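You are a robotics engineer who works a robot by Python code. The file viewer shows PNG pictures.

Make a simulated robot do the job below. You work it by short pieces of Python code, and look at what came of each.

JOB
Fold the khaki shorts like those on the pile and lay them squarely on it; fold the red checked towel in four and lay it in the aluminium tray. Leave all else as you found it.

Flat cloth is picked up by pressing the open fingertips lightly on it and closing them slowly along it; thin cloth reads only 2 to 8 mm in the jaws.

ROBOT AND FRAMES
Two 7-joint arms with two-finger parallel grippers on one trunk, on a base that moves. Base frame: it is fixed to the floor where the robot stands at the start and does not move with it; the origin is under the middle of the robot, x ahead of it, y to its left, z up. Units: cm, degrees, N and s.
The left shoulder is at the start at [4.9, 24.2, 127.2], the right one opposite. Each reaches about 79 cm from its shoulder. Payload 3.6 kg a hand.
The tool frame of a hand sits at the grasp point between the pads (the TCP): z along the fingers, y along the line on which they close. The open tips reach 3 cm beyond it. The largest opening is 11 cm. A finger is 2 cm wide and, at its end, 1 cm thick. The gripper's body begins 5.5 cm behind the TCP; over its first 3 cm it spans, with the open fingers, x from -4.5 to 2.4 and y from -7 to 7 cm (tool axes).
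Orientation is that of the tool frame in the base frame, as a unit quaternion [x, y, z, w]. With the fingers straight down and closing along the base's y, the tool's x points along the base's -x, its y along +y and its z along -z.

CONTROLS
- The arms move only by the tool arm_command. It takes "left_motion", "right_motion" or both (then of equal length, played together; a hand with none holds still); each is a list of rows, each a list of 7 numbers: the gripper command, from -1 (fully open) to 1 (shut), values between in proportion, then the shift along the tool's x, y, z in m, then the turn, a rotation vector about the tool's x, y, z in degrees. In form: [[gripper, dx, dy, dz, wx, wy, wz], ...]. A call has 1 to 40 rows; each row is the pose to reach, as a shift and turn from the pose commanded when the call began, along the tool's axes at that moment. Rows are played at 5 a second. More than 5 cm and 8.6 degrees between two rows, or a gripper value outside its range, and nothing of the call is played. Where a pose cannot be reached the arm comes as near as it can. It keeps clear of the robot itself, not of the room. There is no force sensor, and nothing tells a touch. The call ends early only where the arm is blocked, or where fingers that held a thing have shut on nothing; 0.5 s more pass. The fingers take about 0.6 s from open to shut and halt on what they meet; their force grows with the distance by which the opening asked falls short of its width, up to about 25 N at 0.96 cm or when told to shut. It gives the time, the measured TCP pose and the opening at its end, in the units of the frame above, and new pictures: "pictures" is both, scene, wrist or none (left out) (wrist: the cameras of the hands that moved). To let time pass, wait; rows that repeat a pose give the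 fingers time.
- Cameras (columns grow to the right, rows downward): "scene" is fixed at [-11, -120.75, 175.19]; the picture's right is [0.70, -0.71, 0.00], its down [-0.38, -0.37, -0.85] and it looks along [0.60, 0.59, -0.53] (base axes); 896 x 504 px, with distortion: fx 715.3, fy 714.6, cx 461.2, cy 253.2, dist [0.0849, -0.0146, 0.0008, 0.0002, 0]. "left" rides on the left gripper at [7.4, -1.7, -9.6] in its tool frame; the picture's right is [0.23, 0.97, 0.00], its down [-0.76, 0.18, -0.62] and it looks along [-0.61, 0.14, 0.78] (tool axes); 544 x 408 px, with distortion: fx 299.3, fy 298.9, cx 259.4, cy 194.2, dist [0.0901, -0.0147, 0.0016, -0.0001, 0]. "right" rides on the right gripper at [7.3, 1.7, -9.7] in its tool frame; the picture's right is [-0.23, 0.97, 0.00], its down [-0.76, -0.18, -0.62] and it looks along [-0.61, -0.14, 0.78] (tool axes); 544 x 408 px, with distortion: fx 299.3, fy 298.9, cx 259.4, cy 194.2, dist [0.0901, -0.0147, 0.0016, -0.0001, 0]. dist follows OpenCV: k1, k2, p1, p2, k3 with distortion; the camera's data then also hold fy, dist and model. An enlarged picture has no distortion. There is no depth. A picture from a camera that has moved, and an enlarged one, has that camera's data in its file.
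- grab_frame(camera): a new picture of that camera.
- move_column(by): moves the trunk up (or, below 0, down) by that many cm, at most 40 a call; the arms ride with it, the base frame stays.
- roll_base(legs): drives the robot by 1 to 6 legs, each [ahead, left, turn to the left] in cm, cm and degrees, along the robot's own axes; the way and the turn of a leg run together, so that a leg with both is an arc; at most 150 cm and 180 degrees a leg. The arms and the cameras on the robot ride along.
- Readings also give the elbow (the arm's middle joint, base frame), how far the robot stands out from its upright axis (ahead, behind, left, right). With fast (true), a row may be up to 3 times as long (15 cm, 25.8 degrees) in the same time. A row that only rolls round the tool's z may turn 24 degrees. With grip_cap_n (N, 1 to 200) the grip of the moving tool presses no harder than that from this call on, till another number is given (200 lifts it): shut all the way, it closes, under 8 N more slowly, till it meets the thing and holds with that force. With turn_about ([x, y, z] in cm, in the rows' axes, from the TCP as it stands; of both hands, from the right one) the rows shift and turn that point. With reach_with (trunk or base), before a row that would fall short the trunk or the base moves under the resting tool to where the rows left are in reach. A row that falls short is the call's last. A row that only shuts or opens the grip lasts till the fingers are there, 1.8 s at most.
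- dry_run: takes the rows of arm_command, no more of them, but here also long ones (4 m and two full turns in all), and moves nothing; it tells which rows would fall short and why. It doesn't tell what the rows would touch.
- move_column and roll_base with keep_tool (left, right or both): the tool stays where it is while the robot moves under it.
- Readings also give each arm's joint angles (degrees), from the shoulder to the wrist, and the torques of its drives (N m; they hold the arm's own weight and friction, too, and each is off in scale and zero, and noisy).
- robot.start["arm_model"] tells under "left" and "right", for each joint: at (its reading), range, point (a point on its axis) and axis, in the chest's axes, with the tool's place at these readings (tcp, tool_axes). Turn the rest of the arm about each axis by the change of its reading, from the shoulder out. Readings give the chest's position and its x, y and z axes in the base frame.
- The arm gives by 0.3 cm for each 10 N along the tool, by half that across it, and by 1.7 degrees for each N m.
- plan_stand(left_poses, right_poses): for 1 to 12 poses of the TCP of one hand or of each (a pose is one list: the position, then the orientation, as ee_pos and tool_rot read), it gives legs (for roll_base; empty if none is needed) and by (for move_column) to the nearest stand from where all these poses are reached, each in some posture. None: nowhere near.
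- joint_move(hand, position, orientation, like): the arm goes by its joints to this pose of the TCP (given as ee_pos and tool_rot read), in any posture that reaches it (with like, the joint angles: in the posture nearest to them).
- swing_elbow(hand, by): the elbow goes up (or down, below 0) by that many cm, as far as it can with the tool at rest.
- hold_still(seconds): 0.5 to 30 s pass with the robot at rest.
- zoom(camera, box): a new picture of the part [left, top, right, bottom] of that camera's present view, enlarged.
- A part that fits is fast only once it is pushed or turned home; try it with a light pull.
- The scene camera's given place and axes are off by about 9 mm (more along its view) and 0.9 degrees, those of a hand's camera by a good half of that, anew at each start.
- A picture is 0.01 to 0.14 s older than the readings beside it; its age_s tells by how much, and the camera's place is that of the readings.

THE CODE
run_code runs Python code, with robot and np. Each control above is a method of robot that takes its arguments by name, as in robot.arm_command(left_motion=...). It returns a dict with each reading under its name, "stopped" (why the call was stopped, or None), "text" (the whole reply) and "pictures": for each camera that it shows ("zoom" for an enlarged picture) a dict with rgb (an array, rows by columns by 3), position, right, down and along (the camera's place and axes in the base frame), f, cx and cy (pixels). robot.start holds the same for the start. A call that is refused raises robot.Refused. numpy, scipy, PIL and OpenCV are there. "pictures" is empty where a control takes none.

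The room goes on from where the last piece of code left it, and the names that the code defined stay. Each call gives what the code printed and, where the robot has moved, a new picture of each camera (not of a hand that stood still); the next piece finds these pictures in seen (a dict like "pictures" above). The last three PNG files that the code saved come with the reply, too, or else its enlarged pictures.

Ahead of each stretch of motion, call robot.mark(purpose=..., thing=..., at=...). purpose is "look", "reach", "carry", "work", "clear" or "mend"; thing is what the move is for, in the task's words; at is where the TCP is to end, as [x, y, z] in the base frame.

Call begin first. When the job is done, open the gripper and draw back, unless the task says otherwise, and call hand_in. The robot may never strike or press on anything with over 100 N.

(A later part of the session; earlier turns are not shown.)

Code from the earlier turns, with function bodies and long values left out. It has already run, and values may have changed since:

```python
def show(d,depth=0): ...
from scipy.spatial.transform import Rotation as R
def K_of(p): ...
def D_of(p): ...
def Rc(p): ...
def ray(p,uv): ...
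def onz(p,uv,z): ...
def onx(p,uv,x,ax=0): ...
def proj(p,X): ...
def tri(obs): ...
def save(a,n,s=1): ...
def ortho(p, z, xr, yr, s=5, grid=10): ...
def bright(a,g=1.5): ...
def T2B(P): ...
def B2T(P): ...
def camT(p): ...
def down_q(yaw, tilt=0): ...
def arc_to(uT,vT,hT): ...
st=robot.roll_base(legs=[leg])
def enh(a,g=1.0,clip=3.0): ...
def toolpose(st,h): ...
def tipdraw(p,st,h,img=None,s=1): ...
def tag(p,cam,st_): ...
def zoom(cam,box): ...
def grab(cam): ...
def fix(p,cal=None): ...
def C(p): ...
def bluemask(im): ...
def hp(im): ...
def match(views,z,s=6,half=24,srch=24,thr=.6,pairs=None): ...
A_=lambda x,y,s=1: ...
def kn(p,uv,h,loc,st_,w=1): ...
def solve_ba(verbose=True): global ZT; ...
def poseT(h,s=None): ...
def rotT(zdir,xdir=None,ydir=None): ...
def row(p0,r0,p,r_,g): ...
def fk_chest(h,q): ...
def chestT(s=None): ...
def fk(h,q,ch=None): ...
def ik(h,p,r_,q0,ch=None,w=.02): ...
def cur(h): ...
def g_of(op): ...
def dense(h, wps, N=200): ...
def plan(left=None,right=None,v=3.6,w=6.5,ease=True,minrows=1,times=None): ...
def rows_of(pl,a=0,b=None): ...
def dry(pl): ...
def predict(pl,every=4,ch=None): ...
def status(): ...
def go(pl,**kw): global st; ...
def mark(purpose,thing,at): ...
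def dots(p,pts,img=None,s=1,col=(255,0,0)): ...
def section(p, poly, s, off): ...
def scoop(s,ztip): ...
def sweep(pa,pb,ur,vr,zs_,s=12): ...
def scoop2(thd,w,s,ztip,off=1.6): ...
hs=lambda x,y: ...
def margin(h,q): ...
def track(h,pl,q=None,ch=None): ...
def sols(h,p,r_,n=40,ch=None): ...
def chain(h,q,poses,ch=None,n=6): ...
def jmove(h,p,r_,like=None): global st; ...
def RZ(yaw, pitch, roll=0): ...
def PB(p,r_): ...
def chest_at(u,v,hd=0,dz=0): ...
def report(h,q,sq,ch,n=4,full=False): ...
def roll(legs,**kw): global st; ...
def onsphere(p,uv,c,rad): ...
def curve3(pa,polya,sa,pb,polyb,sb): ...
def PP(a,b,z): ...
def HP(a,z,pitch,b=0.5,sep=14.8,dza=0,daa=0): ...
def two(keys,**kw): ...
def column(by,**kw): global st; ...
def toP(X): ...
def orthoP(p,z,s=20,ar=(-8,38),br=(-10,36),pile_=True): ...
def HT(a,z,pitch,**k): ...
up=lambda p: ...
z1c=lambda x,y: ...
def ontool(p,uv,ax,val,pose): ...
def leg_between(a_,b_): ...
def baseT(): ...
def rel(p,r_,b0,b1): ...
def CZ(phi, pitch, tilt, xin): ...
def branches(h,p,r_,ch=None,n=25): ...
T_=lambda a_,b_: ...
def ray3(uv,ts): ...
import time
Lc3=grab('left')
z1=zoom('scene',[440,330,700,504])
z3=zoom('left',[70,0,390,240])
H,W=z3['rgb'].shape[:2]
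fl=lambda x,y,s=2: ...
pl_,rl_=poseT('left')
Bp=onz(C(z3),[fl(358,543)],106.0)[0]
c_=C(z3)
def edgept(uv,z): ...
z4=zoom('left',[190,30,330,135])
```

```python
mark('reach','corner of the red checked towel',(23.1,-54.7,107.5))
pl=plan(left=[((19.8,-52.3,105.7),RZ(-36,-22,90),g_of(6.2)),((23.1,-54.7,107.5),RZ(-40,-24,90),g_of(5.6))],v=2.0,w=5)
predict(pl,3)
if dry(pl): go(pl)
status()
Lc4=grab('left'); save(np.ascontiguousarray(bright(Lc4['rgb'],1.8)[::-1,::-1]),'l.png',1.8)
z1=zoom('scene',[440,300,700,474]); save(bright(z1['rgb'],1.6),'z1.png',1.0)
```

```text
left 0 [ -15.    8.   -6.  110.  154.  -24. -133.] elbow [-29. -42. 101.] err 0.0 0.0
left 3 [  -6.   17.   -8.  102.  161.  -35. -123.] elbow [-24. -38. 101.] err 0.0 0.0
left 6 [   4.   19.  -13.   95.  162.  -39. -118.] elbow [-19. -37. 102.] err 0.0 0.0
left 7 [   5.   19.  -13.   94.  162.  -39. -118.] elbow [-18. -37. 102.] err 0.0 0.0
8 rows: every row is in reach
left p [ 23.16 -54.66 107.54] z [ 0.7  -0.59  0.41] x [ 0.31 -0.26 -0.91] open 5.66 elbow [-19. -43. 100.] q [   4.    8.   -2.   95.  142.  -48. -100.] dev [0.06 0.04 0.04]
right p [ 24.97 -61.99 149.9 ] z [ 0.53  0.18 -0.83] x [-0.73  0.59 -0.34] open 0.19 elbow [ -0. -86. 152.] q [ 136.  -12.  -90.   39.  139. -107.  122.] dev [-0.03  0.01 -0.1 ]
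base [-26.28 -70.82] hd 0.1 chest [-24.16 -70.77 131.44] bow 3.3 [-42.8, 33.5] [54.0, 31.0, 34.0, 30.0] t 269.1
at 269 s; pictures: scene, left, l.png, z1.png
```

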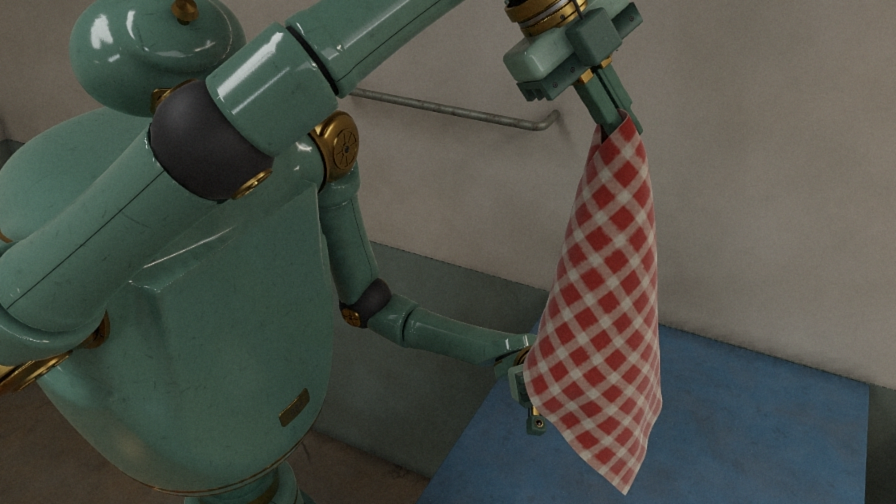

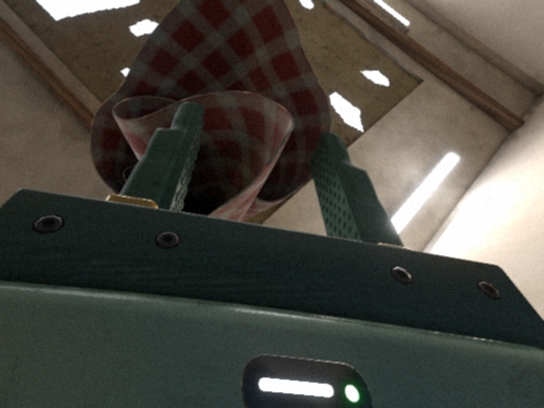

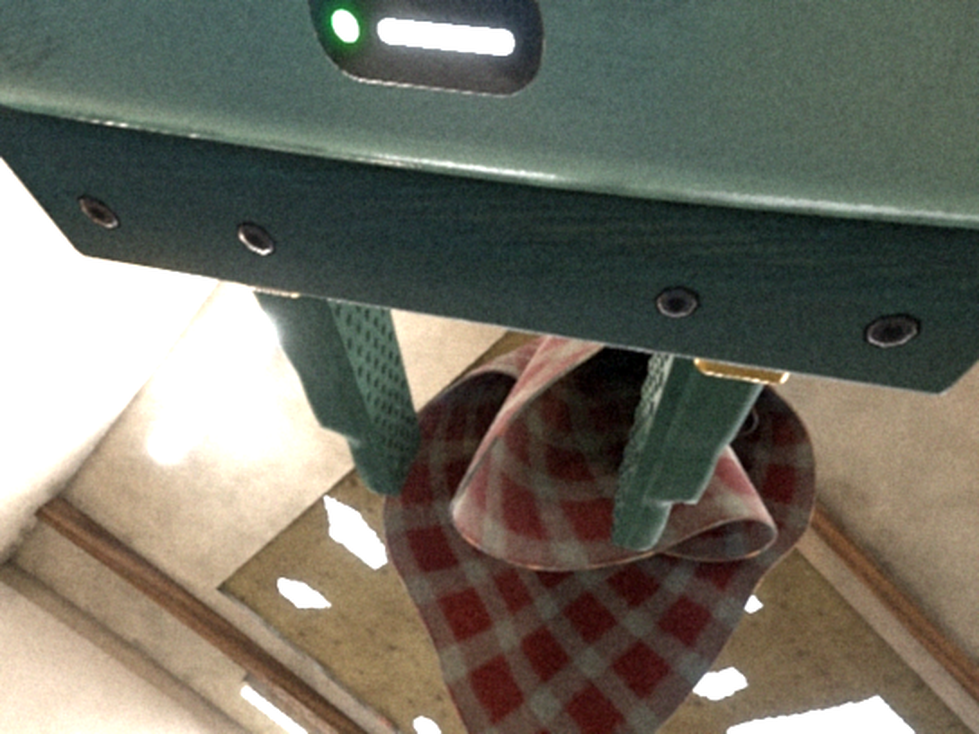

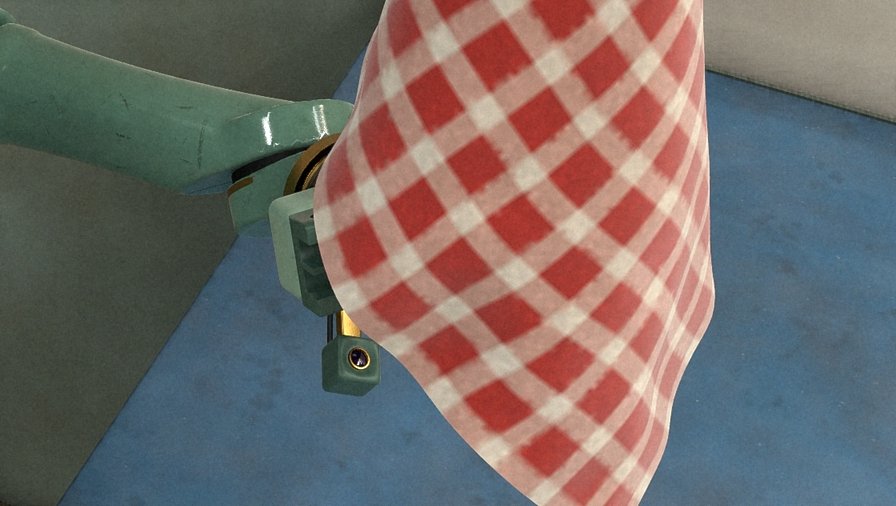

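```python
z5=zoom('left',[200,70,350,200]); save(np.ascontiguousarray(enh(bright(z5['rgb'],2.0))[::-1,::-1]),'z5.png',1.8)
fl2=lambda p,x,y,s:(p['rgb'].shape[1]-1-((x+.5)/s-.5),p['rgb'].shape[0]-1-((y+.5)/s-.5))
X,e=tri([(C(z3),fl2(z3,358,543,2)),(C(Lc4),fl2(Lc4,454,514,1.8))]); pl_,rl_=poseT('left')
print(X,e,rl_.inv().apply(X-pl_))
```

```text
[ 24.8  -54.96 106.3 ] [0.24058431727396445, 0.24058431727395976] [1.72 0.83 0.82]
at 269 s; pictures: z5.png
```

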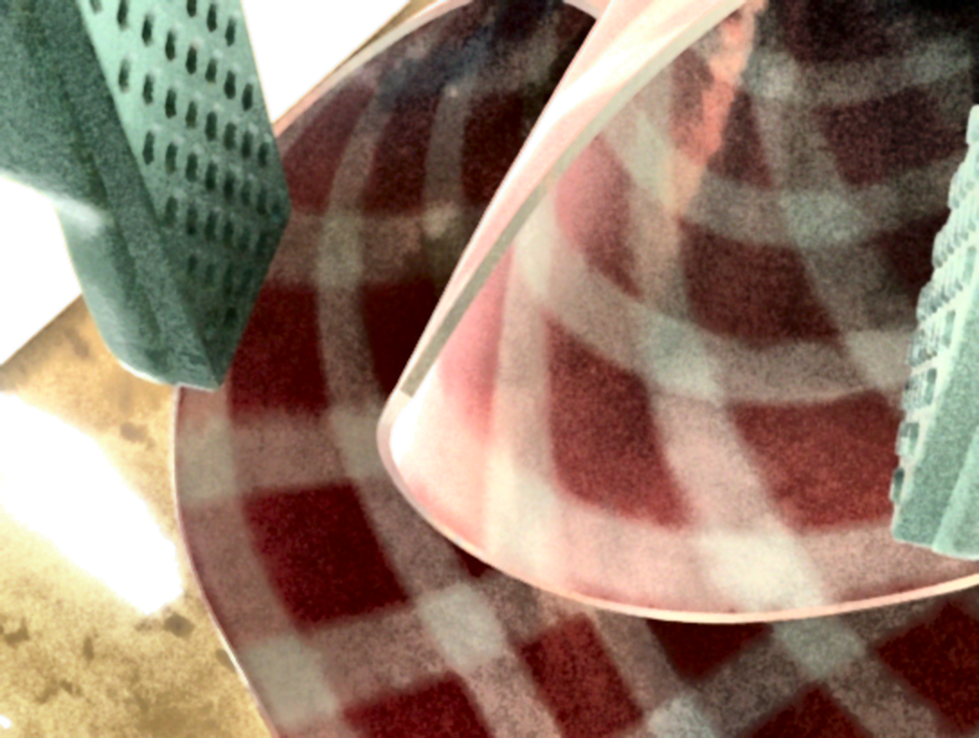

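```python
X,e=tri([(C(z3),fl2(z3,358,543,2)),(C(z5),fl2(z5,404,392,1.8))]); t_=rl_.inv().apply(X-pl_); print(X,e,t_)
p1=pl_+rl_.apply([0,0.4,max(0,min(1.0,t_[2]+0.3))]); print(p1)
mark('reach','corner of the red checked towel',p1)
rr_=cur('left')[1]
pl={'left':(np.array([(pl_+p1)/2,p1,p1]),R.concatenate([rr_,rr_,rr_]),np.array([g_of(3.2),g_of(1.0),1.0]))}
go(pl,grip_cap_n=200); status()
z5=zoom('left',[170,60,360,215]); save(np.ascontiguousarray(enh(bright(z5['rgb'],2.0))[::-1,::-1]),'z5.png',1.8)
```

```text
[ 24.31 -54.74 106.07] [0.07732641641268498, 0.07732641641268258] [1.72 0.68 0.25]
[ 23.8  -54.68 107.76]
left p [ 23.84 -54.69 107.77] z [ 0.7  -0.59  0.41] x [ 0.31 -0.26 -0.91] open 0.24 elbow [-18. -43. 100.] q [   5.    8.   -2.   94.  142.  -47. -100.] dev [ 0.04 -0.01  0.01]
right p [ 24.96 -62.01 149.9 ] z [ 0.53  0.18 -0.83] x [-0.73  0.59 -0.34] open 0.19 elbow [ -0. -86. 152.] q [ 136.  -12.  -90.   39.  139. -107.  122.] dev [-0.04 -0.01 -0.1 ]
base [-26.27 -70.82] hd 0.1 chest [-24.16 -70.79 131.44] bow 3.3 [-42.8, 33.5] [54.0, 31.0, 34.0, 30.0] t 275.0
at 275 s; pictures: scene, left, z5.png
```

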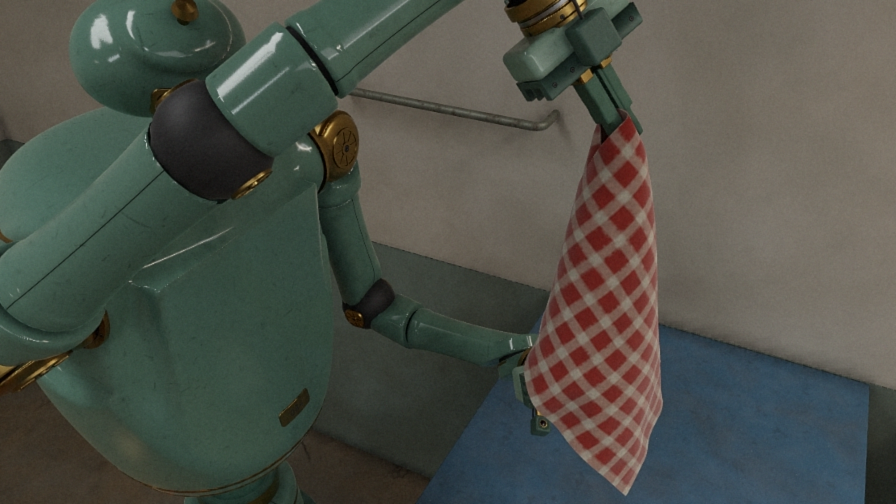

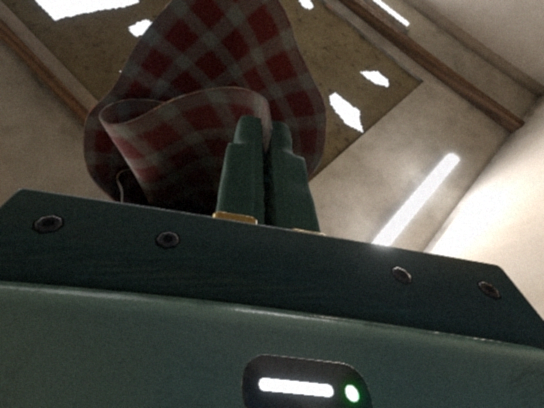

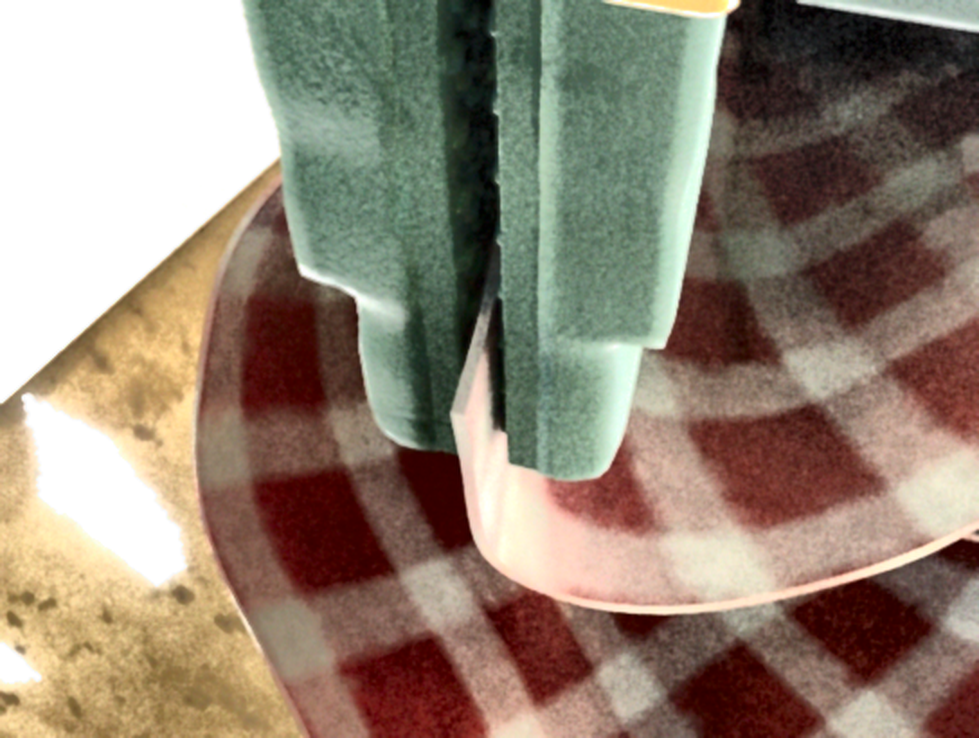

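```python
Lw=[((23,-47,113),RZ(-38,-10,105),1),((23,-42,128),RZ(-30,18,150),1),((24,-46,143),RZ(-18,42,180),1),((25,-54,150),RZ(-10,55,195),1)]
Rw=[((25,-68,146),RZ(25,52,135),1),((25,-76,137),RZ(35,40,120),1),((25,-75,126),RZ(42,25,105),1),((24,-70,118),RZ(45,12,95),1)]
pl=plan(left=Lw,right=Rw,v=3.4,w=6.5)
print(np.linalg.norm(pl['left'][0]-pl['right'][0],axis=1).round(1))
predict(pl,4); ok=dry(pl)
```

```text
[42.3 41.2 40.2 39.4 38.4 37.8 37.4 37.2 37.  36.7 36.3 35.6 34.6 33.6 32.9 32.6 32.9 33.7 34.2 34.5 35.2 35.8]
left 0 [  4.  10.  -2.  96. 140. -45. -98.] elbow [-19. -41. 101.] err 0.0 0.0
left 4 [  3.  40.  -5. 113. 118. -23. -81.] elbow [-19. -27. 107.] err 0.0 0.0
left 8 [ 11.  64.  -8. 122.  83. -24. -43.] elbow [-17. -19. 118.] err 0.0 0.0
left 12 [ 39.  70. -17. 125.  85. -57. -31.] elbow [-13. -18. 124.] err 0.0 0.0
left 16 [  89.   53.  -41.  110.  111. -110.  -20.] elbow [ -2. -23. 132.] err 0.0 0.0
left 20 [ 118.   30.  -61.   82.  132. -135.  -13.] elbow [  3. -33. 144.] err 0.0 0.0
left 21 [ 120.   28.  -63.   78.  134. -137.  -13.] elbow [  3. -34. 146.] err 0.0 0.0
right 0 [ 136.   -9.  -90.   44.  137. -105.  122.] elbow [  0. -87. 152.] err 0.0 0.0
right 4 [130.  13. -87.  77. 124. -93. 115.] elbow [  3. -99. 150.] err 0.0 0.0
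right 8 [122.  27. -84.  96. 112. -85. 105.] elbow [   3. -107.  146.] err 0.0 0.0
right 12 [112.  36. -82. 108.  98. -74.  93.] elbow [   3. -111.  141.] err 0.0 0.0
right 16 [ 96.  41. -82. 118.  67. -58.  84.] elbow [   3. -113.  133.] err 0.0 0.0
right 20 [ 71.  37. -80. 118.  23. -45.  82.] elbow [   3. -111.  122.] err 0.0 0.0
right 21 [ 68.  36. -80. 117.  18. -44.  81.] elbow [   2. -111.  120.] err 0.0 0.0
22 rows: every row is in reach
at 275 s; pictures: scene
```

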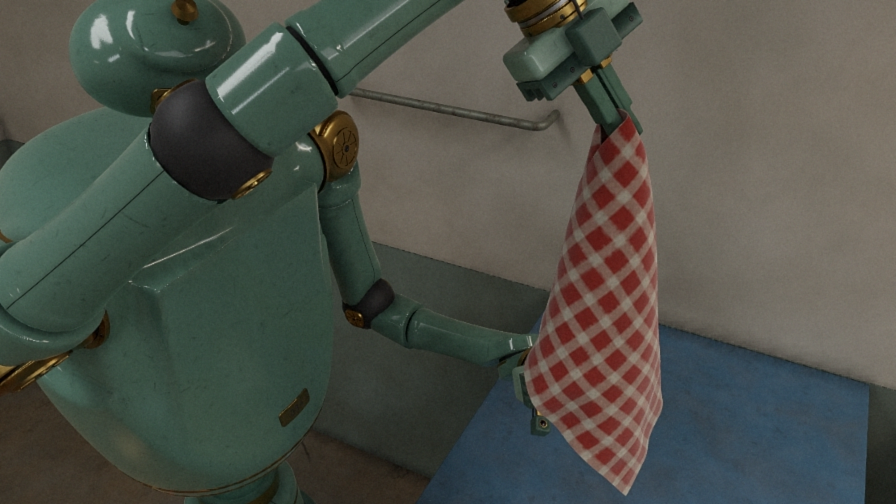

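```python
mark('carry','red checked towel',(25,-54,150))
if ok: go(pl)
status()
```

```text
left p [ 25.07 -54.01 149.95] z [ 0.56 -0.1  -0.82] x [0.37 0.92 0.15] open 0.24 elbow [  3. -34. 146.] q [ 120.   28.  -63.   78.  134. -137.  -14.] dev [ 0.07 -0.01 -0.05]
right p [ 23.98 -70.08 117.84] z [ 0.7   0.69 -0.21] x [-0.21 -0.08 -0.97] open 0.19 elbow [   3. -111.  121.] q [ 69.  36. -81. 117.  17. -44.  84.] dev [-0.02 -0.08 -0.16]
base [-26.28 -70.82] hd 0.1 chest [-24.14 -70.81 131.42] bow 3.3 [-42.8, 33.5] [54.0, 31.0, 44.0, 47.0] t 279.9
at 280 s; pictures: scene, right, left
```

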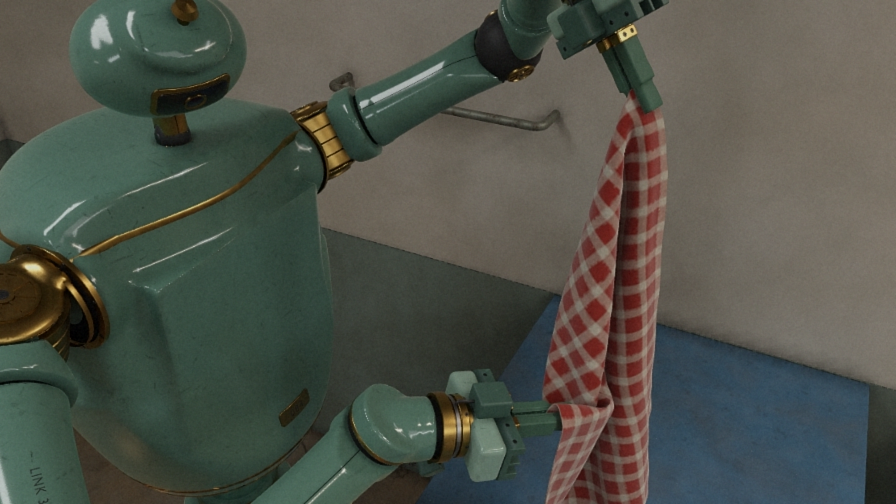

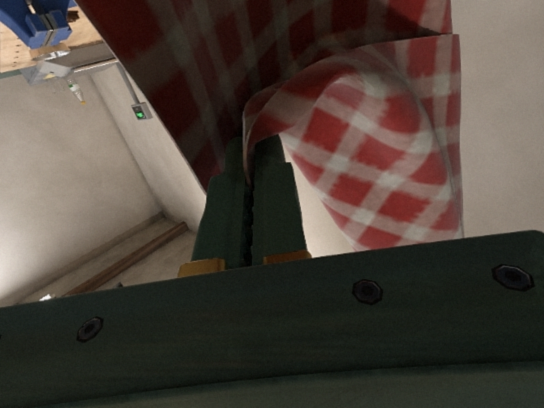

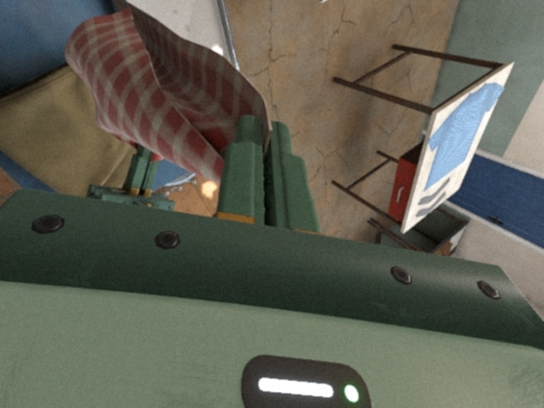

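```python
Sc5=grab('scene'); Rc5=grab('right'); Lc5=grab('left')
z1=zoom('scene',[500,80,720,504]); save(bright(z1['rgb'],1.6),'z1.png',1.6)
z3=zoom('left',[40,0,320,215]); save(bright(z3['rgb'],1.8),'z3.png',2)
save(np.ascontiguousarray(bright(Rc5['rgb'],1.8)[::-1,::-1]),'r.png',1.8)
```

```text
at 285 s; pictures: z1.png, z3.png, r.png
```

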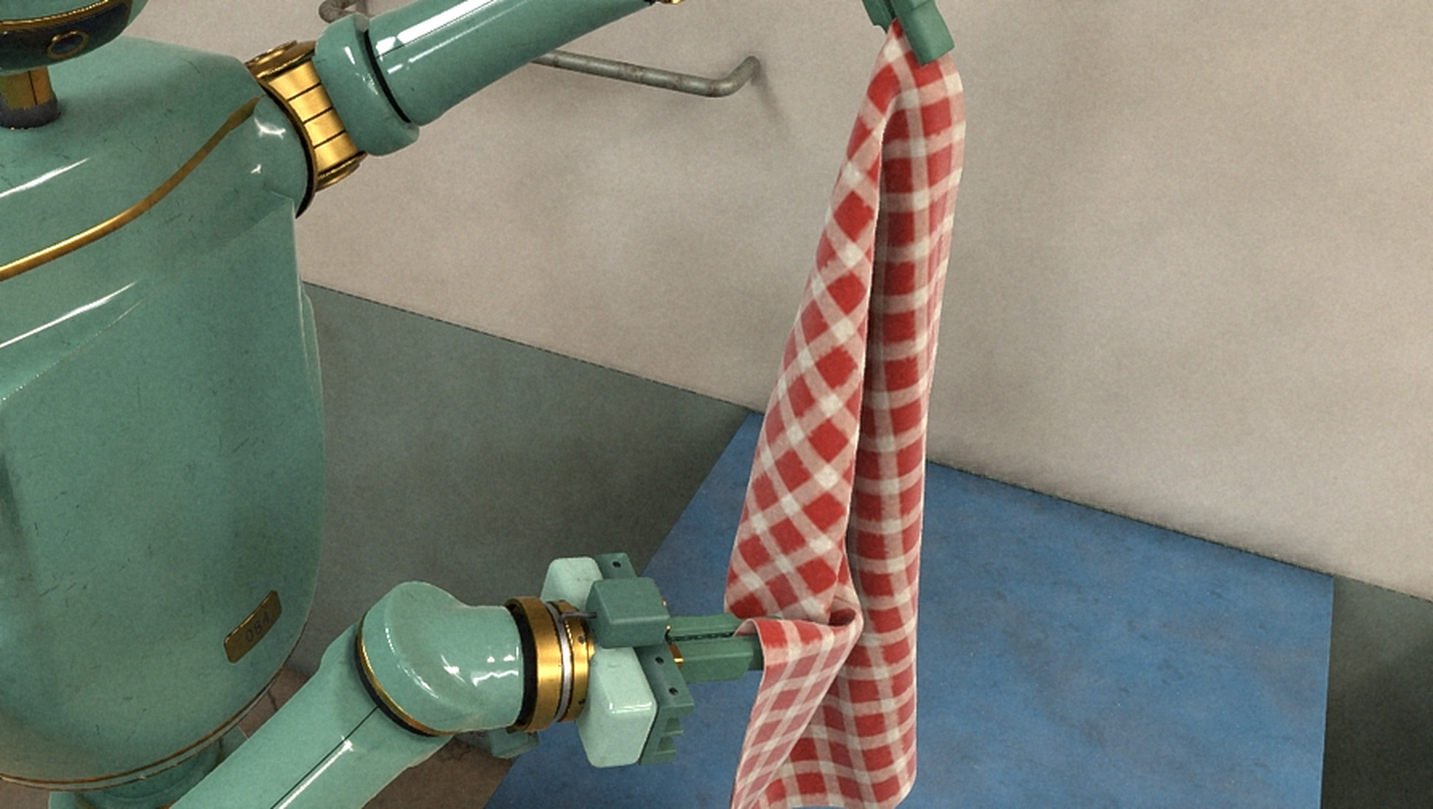

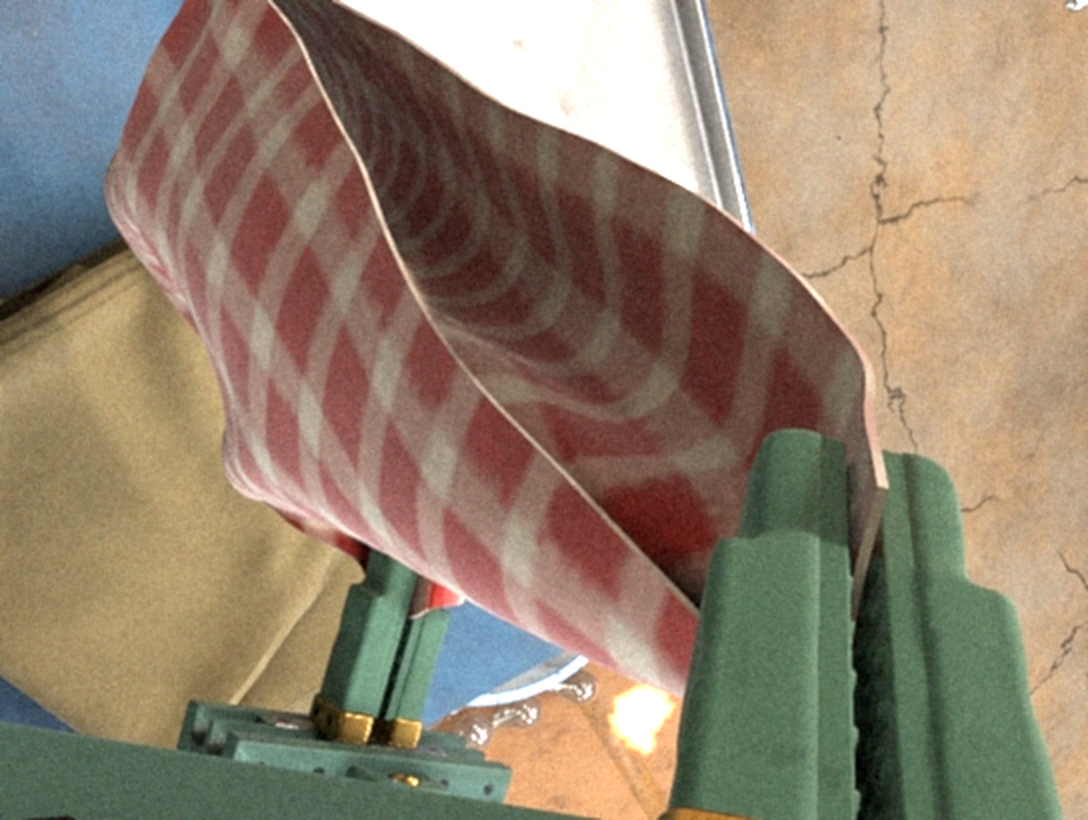

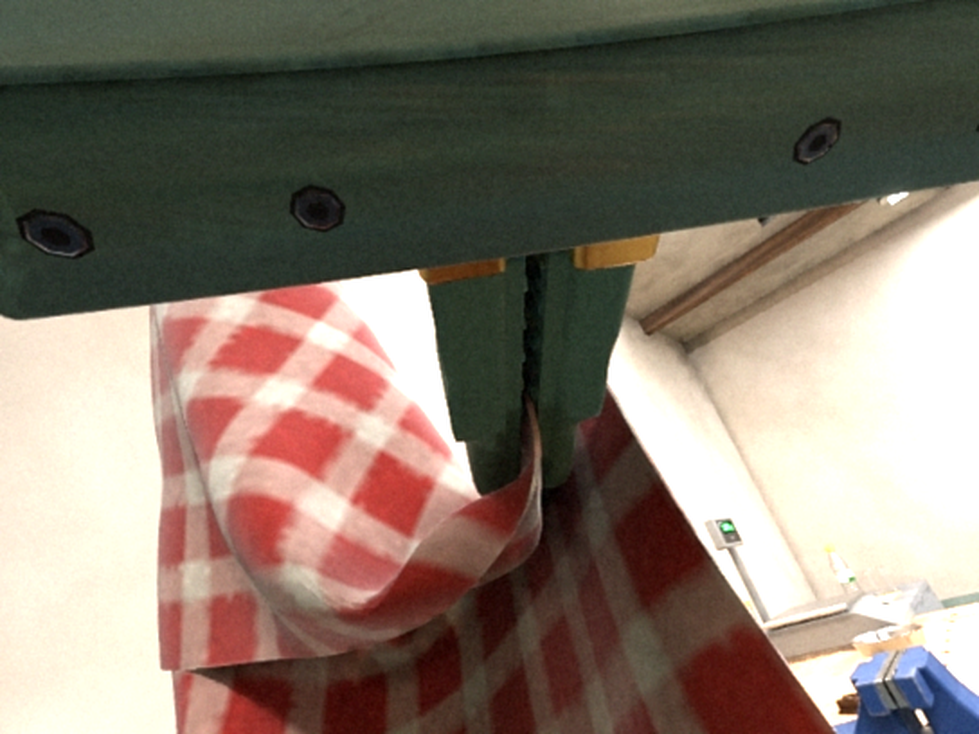

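```python
mark('clear','red checked towel',(17,-76,116))
pR,rR=cur('right'); pL,rL=cur('left')
pl=plan(right=[(pR+[0,1.0,-.8],rR,g_of(3)),((21,-72,116.5),RZ(45,14,92),g_of(6)),((17,-76,116),RZ(48,16,90),g_of(7))],
        left=[(pL+[0,.3,.5],rL,1),((25,-53,151.5),RZ(-8,56,192),1),((25,-52.5,152),RZ(-5,57,188),1)],v=2.2,times=[3,2,2])
print(pl['right'][2].round(2))
if dry(pl): go(pl)
status()
```

```text
[ 0.94  0.82  0.65  0.48  0.24 -0.01 -0.14 -0.2  -0.25 -0.27]
10 rows: every row is in reach
left p [ 25.04 -52.55 151.95] z [ 0.54 -0.05 -0.84] x [0.2  0.98 0.08] open 0.24 elbow [  2. -35. 148.] q [ 126.   26.  -69.   71.  138. -139.   -5.] dev [ 0.04 -0.05 -0.05]
right p [ 16.98 -76.06 115.93] z [ 0.65  0.71 -0.27] x [-0.19 -0.2  -0.96] open 6.89 elbow [  -3. -118.  122.] q [ 67.  52. -84. 133.  17. -42.  78.] dev [-0.02 -0.06 -0.07]
base [-26.27 -70.82] hd 0.1 chest [-24.15 -70.82 131.41] bow 3.3 [-42.8, 33.5] [54.0, 31.0, 43.0, 53.0] t 287.7
at 288 s; pictures: scene, right, left
```

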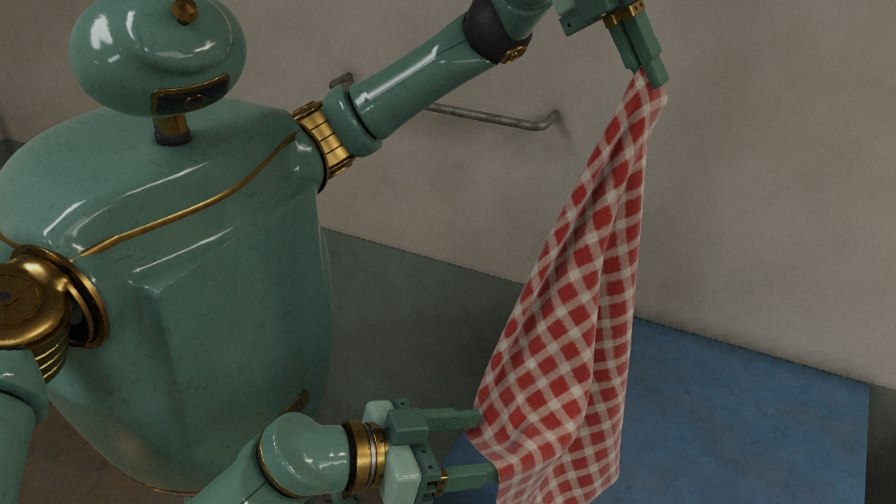

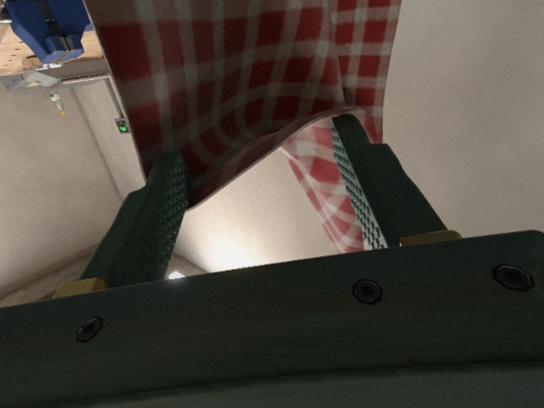

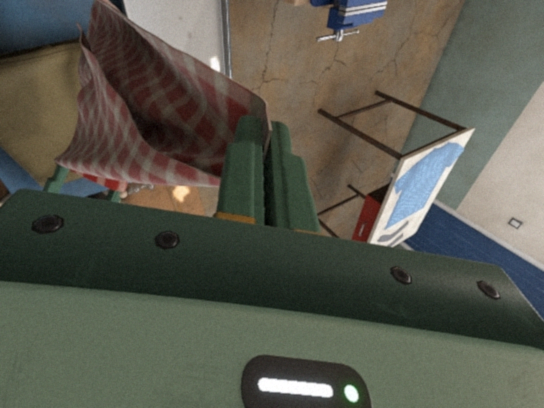

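```python
z1=zoom('scene',[400,370,620,504]); save(bright(z1['rgb'],1.6),'z1.png',1.3)
z3=zoom('right',[100,60,420,260]); save(np.ascontiguousarray(enh(bright(z3['rgb'],1.8))[::-1,::-1]),'z3.png',2)
z4=zoom('left',[10,0,260,215]); save(bright(z4['rgb'],1.8),'z4.png',1.8)
```

```text
at 293 s; pictures: z1.png, z3.png, z4.png
```

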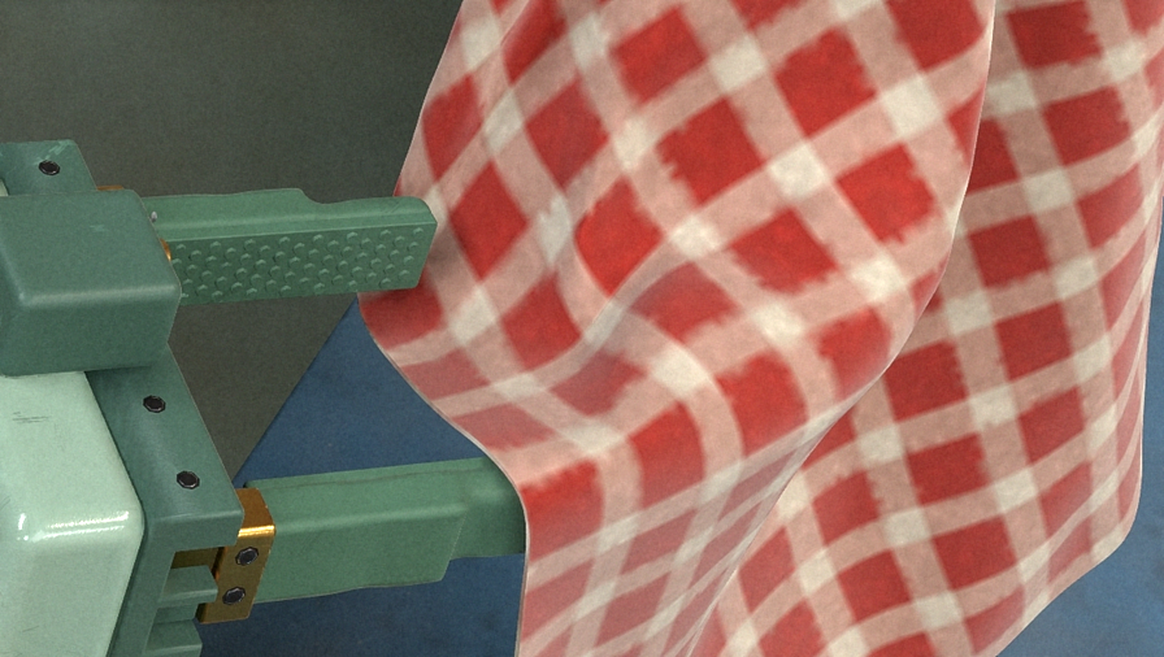

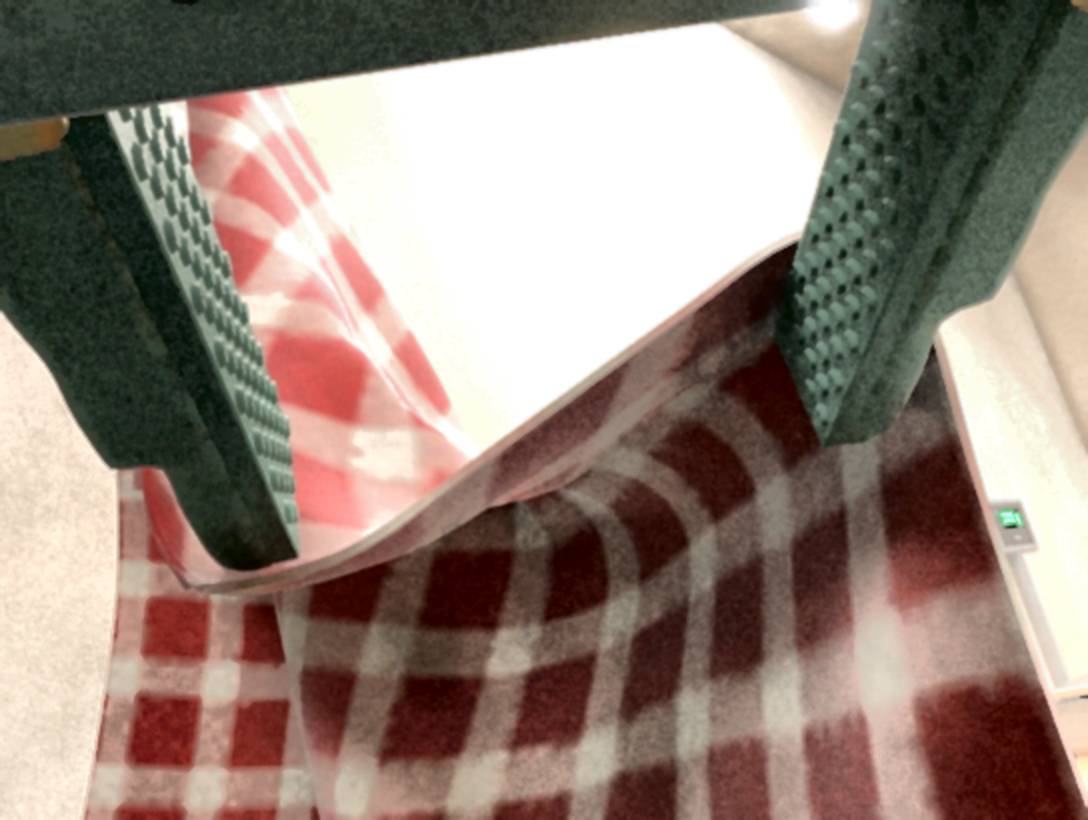

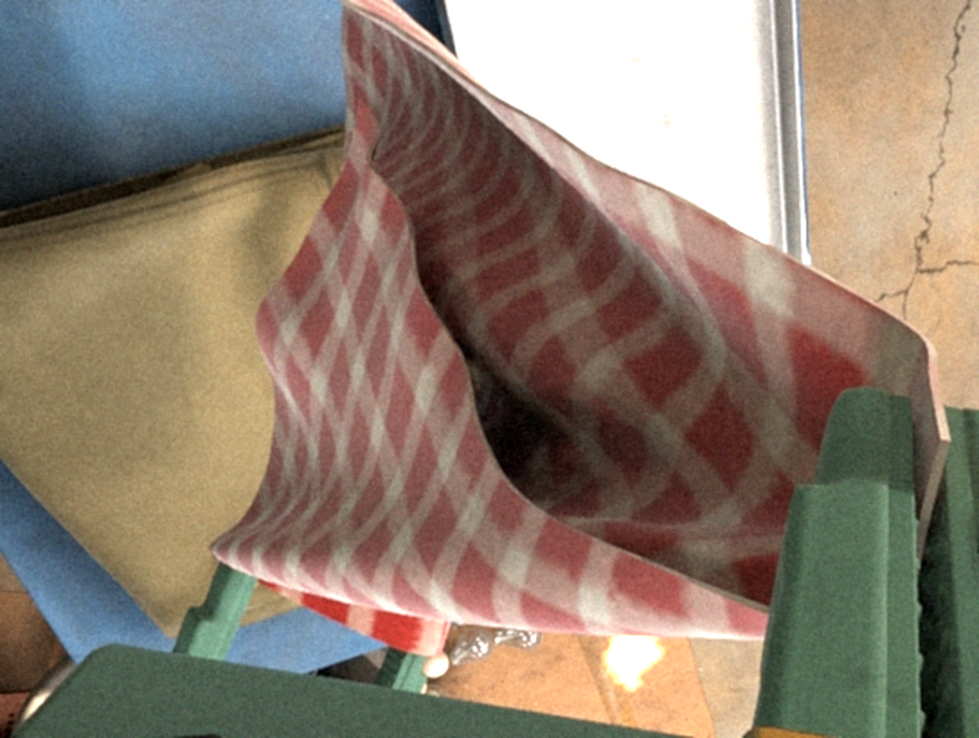

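```python
mark('clear','red checked towel',(15.5,-76.5,111))
pl=plan(right=[((15.5,-76.5,111),RZ(50,38,88),g_of(6.5))],v=2.0,w=5)
if dry(pl): go(pl)
time.sleep(2.5)
status()
Sc6=grab('scene'); Rc6=grab('right'); Lc6=grab('left')
save(np.ascontiguousarray(bright(Rc6['rgb'],1.6)[::-1,::-1]),'r.png',1.8); save(bright(Lc6['rgb'],1.6),'l.png',1.8)
```

```text
7 rows: every row is in reach
left p [ 25.03 -52.51 152.  ] z [ 0.54 -0.05 -0.84] x [0.2  0.98 0.08] open 0.24 elbow [  2. -35. 148.] q [ 126.   26.  -69.   71.  138. -139.   -5.] dev [ 0.03 -0.01  0.  ]
right p [ 15.4  -76.52 110.93] z [ 0.5   0.6  -0.62] x [-0.37 -0.49 -0.79] open 6.6 elbow [   0. -116.  127.] q [ 84.  48. -99. 131.  48. -51.  66.] dev [-0.1  -0.02 -0.07]
base [-26.27 -70.82] hd 0.1 chest [-24.16 -70.8  131.43] bow 3.3 [-42.8, 33.5] [54.0, 31.0, 43.0, 52.0] t 295.1
at 299 s; pictures: scene, right, r.png, l.png
```

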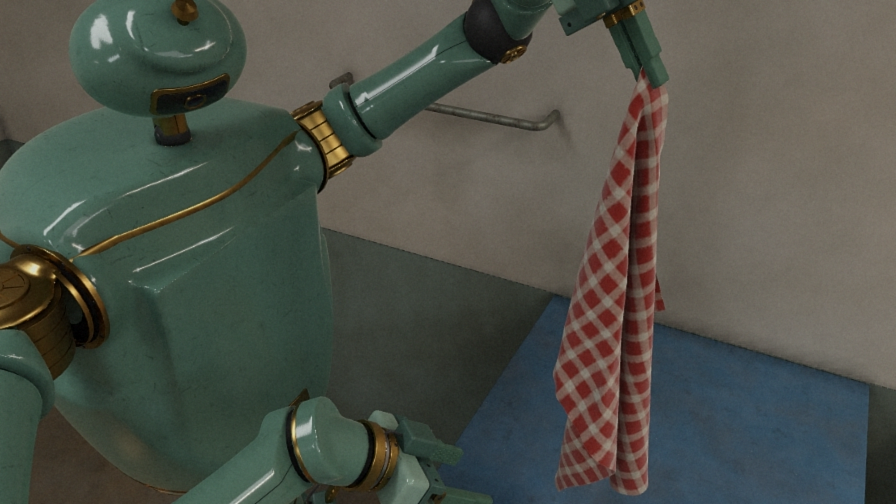

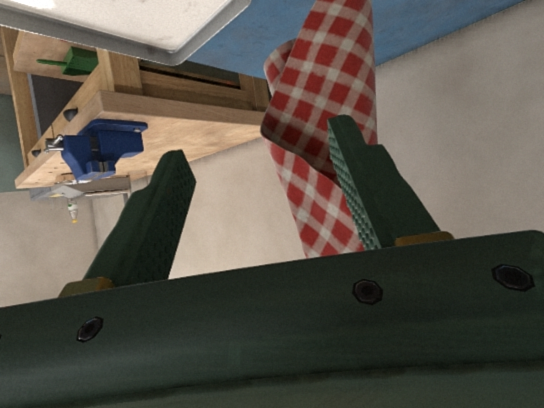

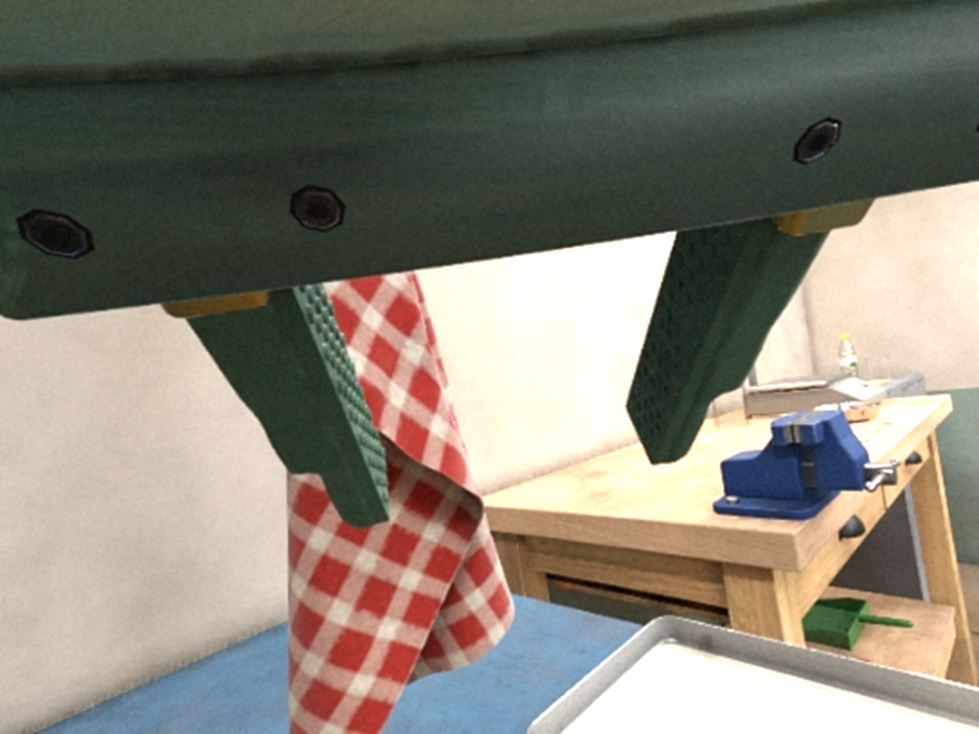

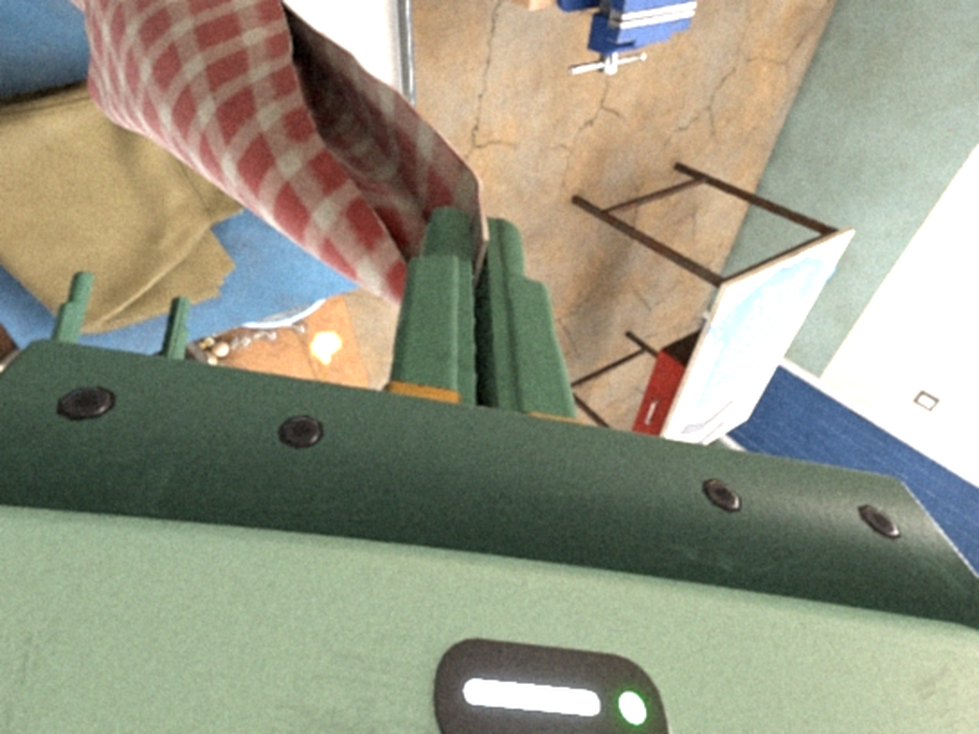

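```python
z1=zoom('scene',[600,250,720,340]); save(bright(z1['rgb'],1.6),'z1.png',1.0)
z2=zoom('scene',[520,60,720,504]); save(bright(z2['rgb'],1.6),'z2.png',1.6)
pL,rL=cur('left')
print(onsphere(Sc6,(664,309),pL,31.0))
qL=np.array(st['left_joint angles'])
for p_,yaw,pit in [((25,-53,152),30,60),((25,-53,152),10,70),((24,-62,154),20,60),((24,-70,154),0,58),((22,-60,153),45,60)]:
    for ro in (90,60,40,20,0):
        Q,E=chain('left',qL,[(pL,rL),((np.array(p_)+pL)/2,RZ(yaw/2,pit,(188+ro)/2)),(p_,RZ(yaw,pit,ro))],None,n=8)
        print(p_,yaw,pit,ro,'spin',yaw+5+188-ro,Q[-1].round(),'E %.1f'%E)
```

```text
(array([ 30.98, -50.98, 121.62]), array([ 35.07, -80.54, 143.43]))
(25, -53, 152) 30 60 90 spin 133 [ 149.   14. -115.   60.  154. -124.  108.] E 0.0
(25, -53, 152) 30 60 60 spin 163 [ 152.   13. -121.   60.  157. -119.  134.] E 0.0
(25, -53, 152) 30 60 40 spin 183 [ 154.   12. -126.   60.  159. -116.  151.] E 0.0
(25, -53, 152) 30 60 20 spin 203 [ 155.   10. -130.   60.  161. -113.  168.] E 0.0
(25, -53, 152) 30 60 0 spin 223 [ 163.    7. -146.   67.  164.  -94.  172.] E 3.0
(25, -53, 152) 10 70 90 spin 113 [ 145.   16. -110.   51.  164. -130.   89.] E 0.0
(25, -53, 152) 10 70 60 spin 143 [ 145.   16. -110.   51.  164. -130.  119.] E 0.0
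(25, -53, 152) 10 70 40 spin 163 [ 145.   16. -110.   51.  164. -130.  139.] E 0.0
(25, -53, 152) 10 70 20 spin 183 [ 145.   16. -110.   51.  164. -130.  159.] E 0.0
(25, -53, 152) 10 70 0 spin 203 [ 148.   16. -118.   55.  164. -121.  172.] E 1.0
(24, -62, 154) 20 60 90 spin 123 [ 148.    3. -110.   48.  159. -126.  103.] E 0.0
(24, -62, 154) 20 60 60 spin 153 [ 150.    2. -117.   48.  162. -122.  129.] E 0.0
(24, -62, 154) 20 60 40 spin 173 [ 152.    1. -120.   48.  164. -120.  147.] E 0.0
(24, -62, 154) 20 60 20 spin 193 [ 152.    1. -120.   48.  164. -120.  167.] E 0.0
(24, -62, 154) 20 60 0 spin 213 [ 159.    2. -133.   59.  164. -100.  172.] E 3.4
(24, -70, 154) 0 58 90 spin 103 [ 143.   -3.  -97.   43.  149. -121.   88.] E 0.0
(24, -70, 154) 0 58 60 spin 133 [ 146.   -4. -104.   43.  154. -117.  115.] E 0.0
(24, -70, 154) 0 58 40 spin 153 [ 147.   -4. -108.   43.  157. -114.  132.] E 0.0
(24, -70, 154) 0 58 20 spin 173 [ 149.   -5. -113.   43.  160. -112.  150.] E 0.0
(24, -70, 154) 0 58 0 spin 193 [ 150.   -5. -117.   43.  163. -110.  168.] E 0.0
(22, -60, 153) 45 60 90 spin 148 [ 145.    3. -104.   51.  164. -148.  143.] E 0.8
(22, -60, 153) 45 60 60 spin 178 [ 145.    3. -105.   51.  164. -147.  172.] E 0.8
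(22, -60, 153) 45 60 40 spin 198 [ 154.    2. -124.   57.  164. -124.  172.] E 2.5
(22, -60, 153) 45 60 20 spin 218 [ 164.    0. -140.   67.  164. -100.  172.] E 6.2
(22, -60, 153) 45 60 0 spin 238 [ 168.    2. -147.   72.  164.  -87.  172.] E 10.9
at 303 s; pictures: z1.png, z2.png
```

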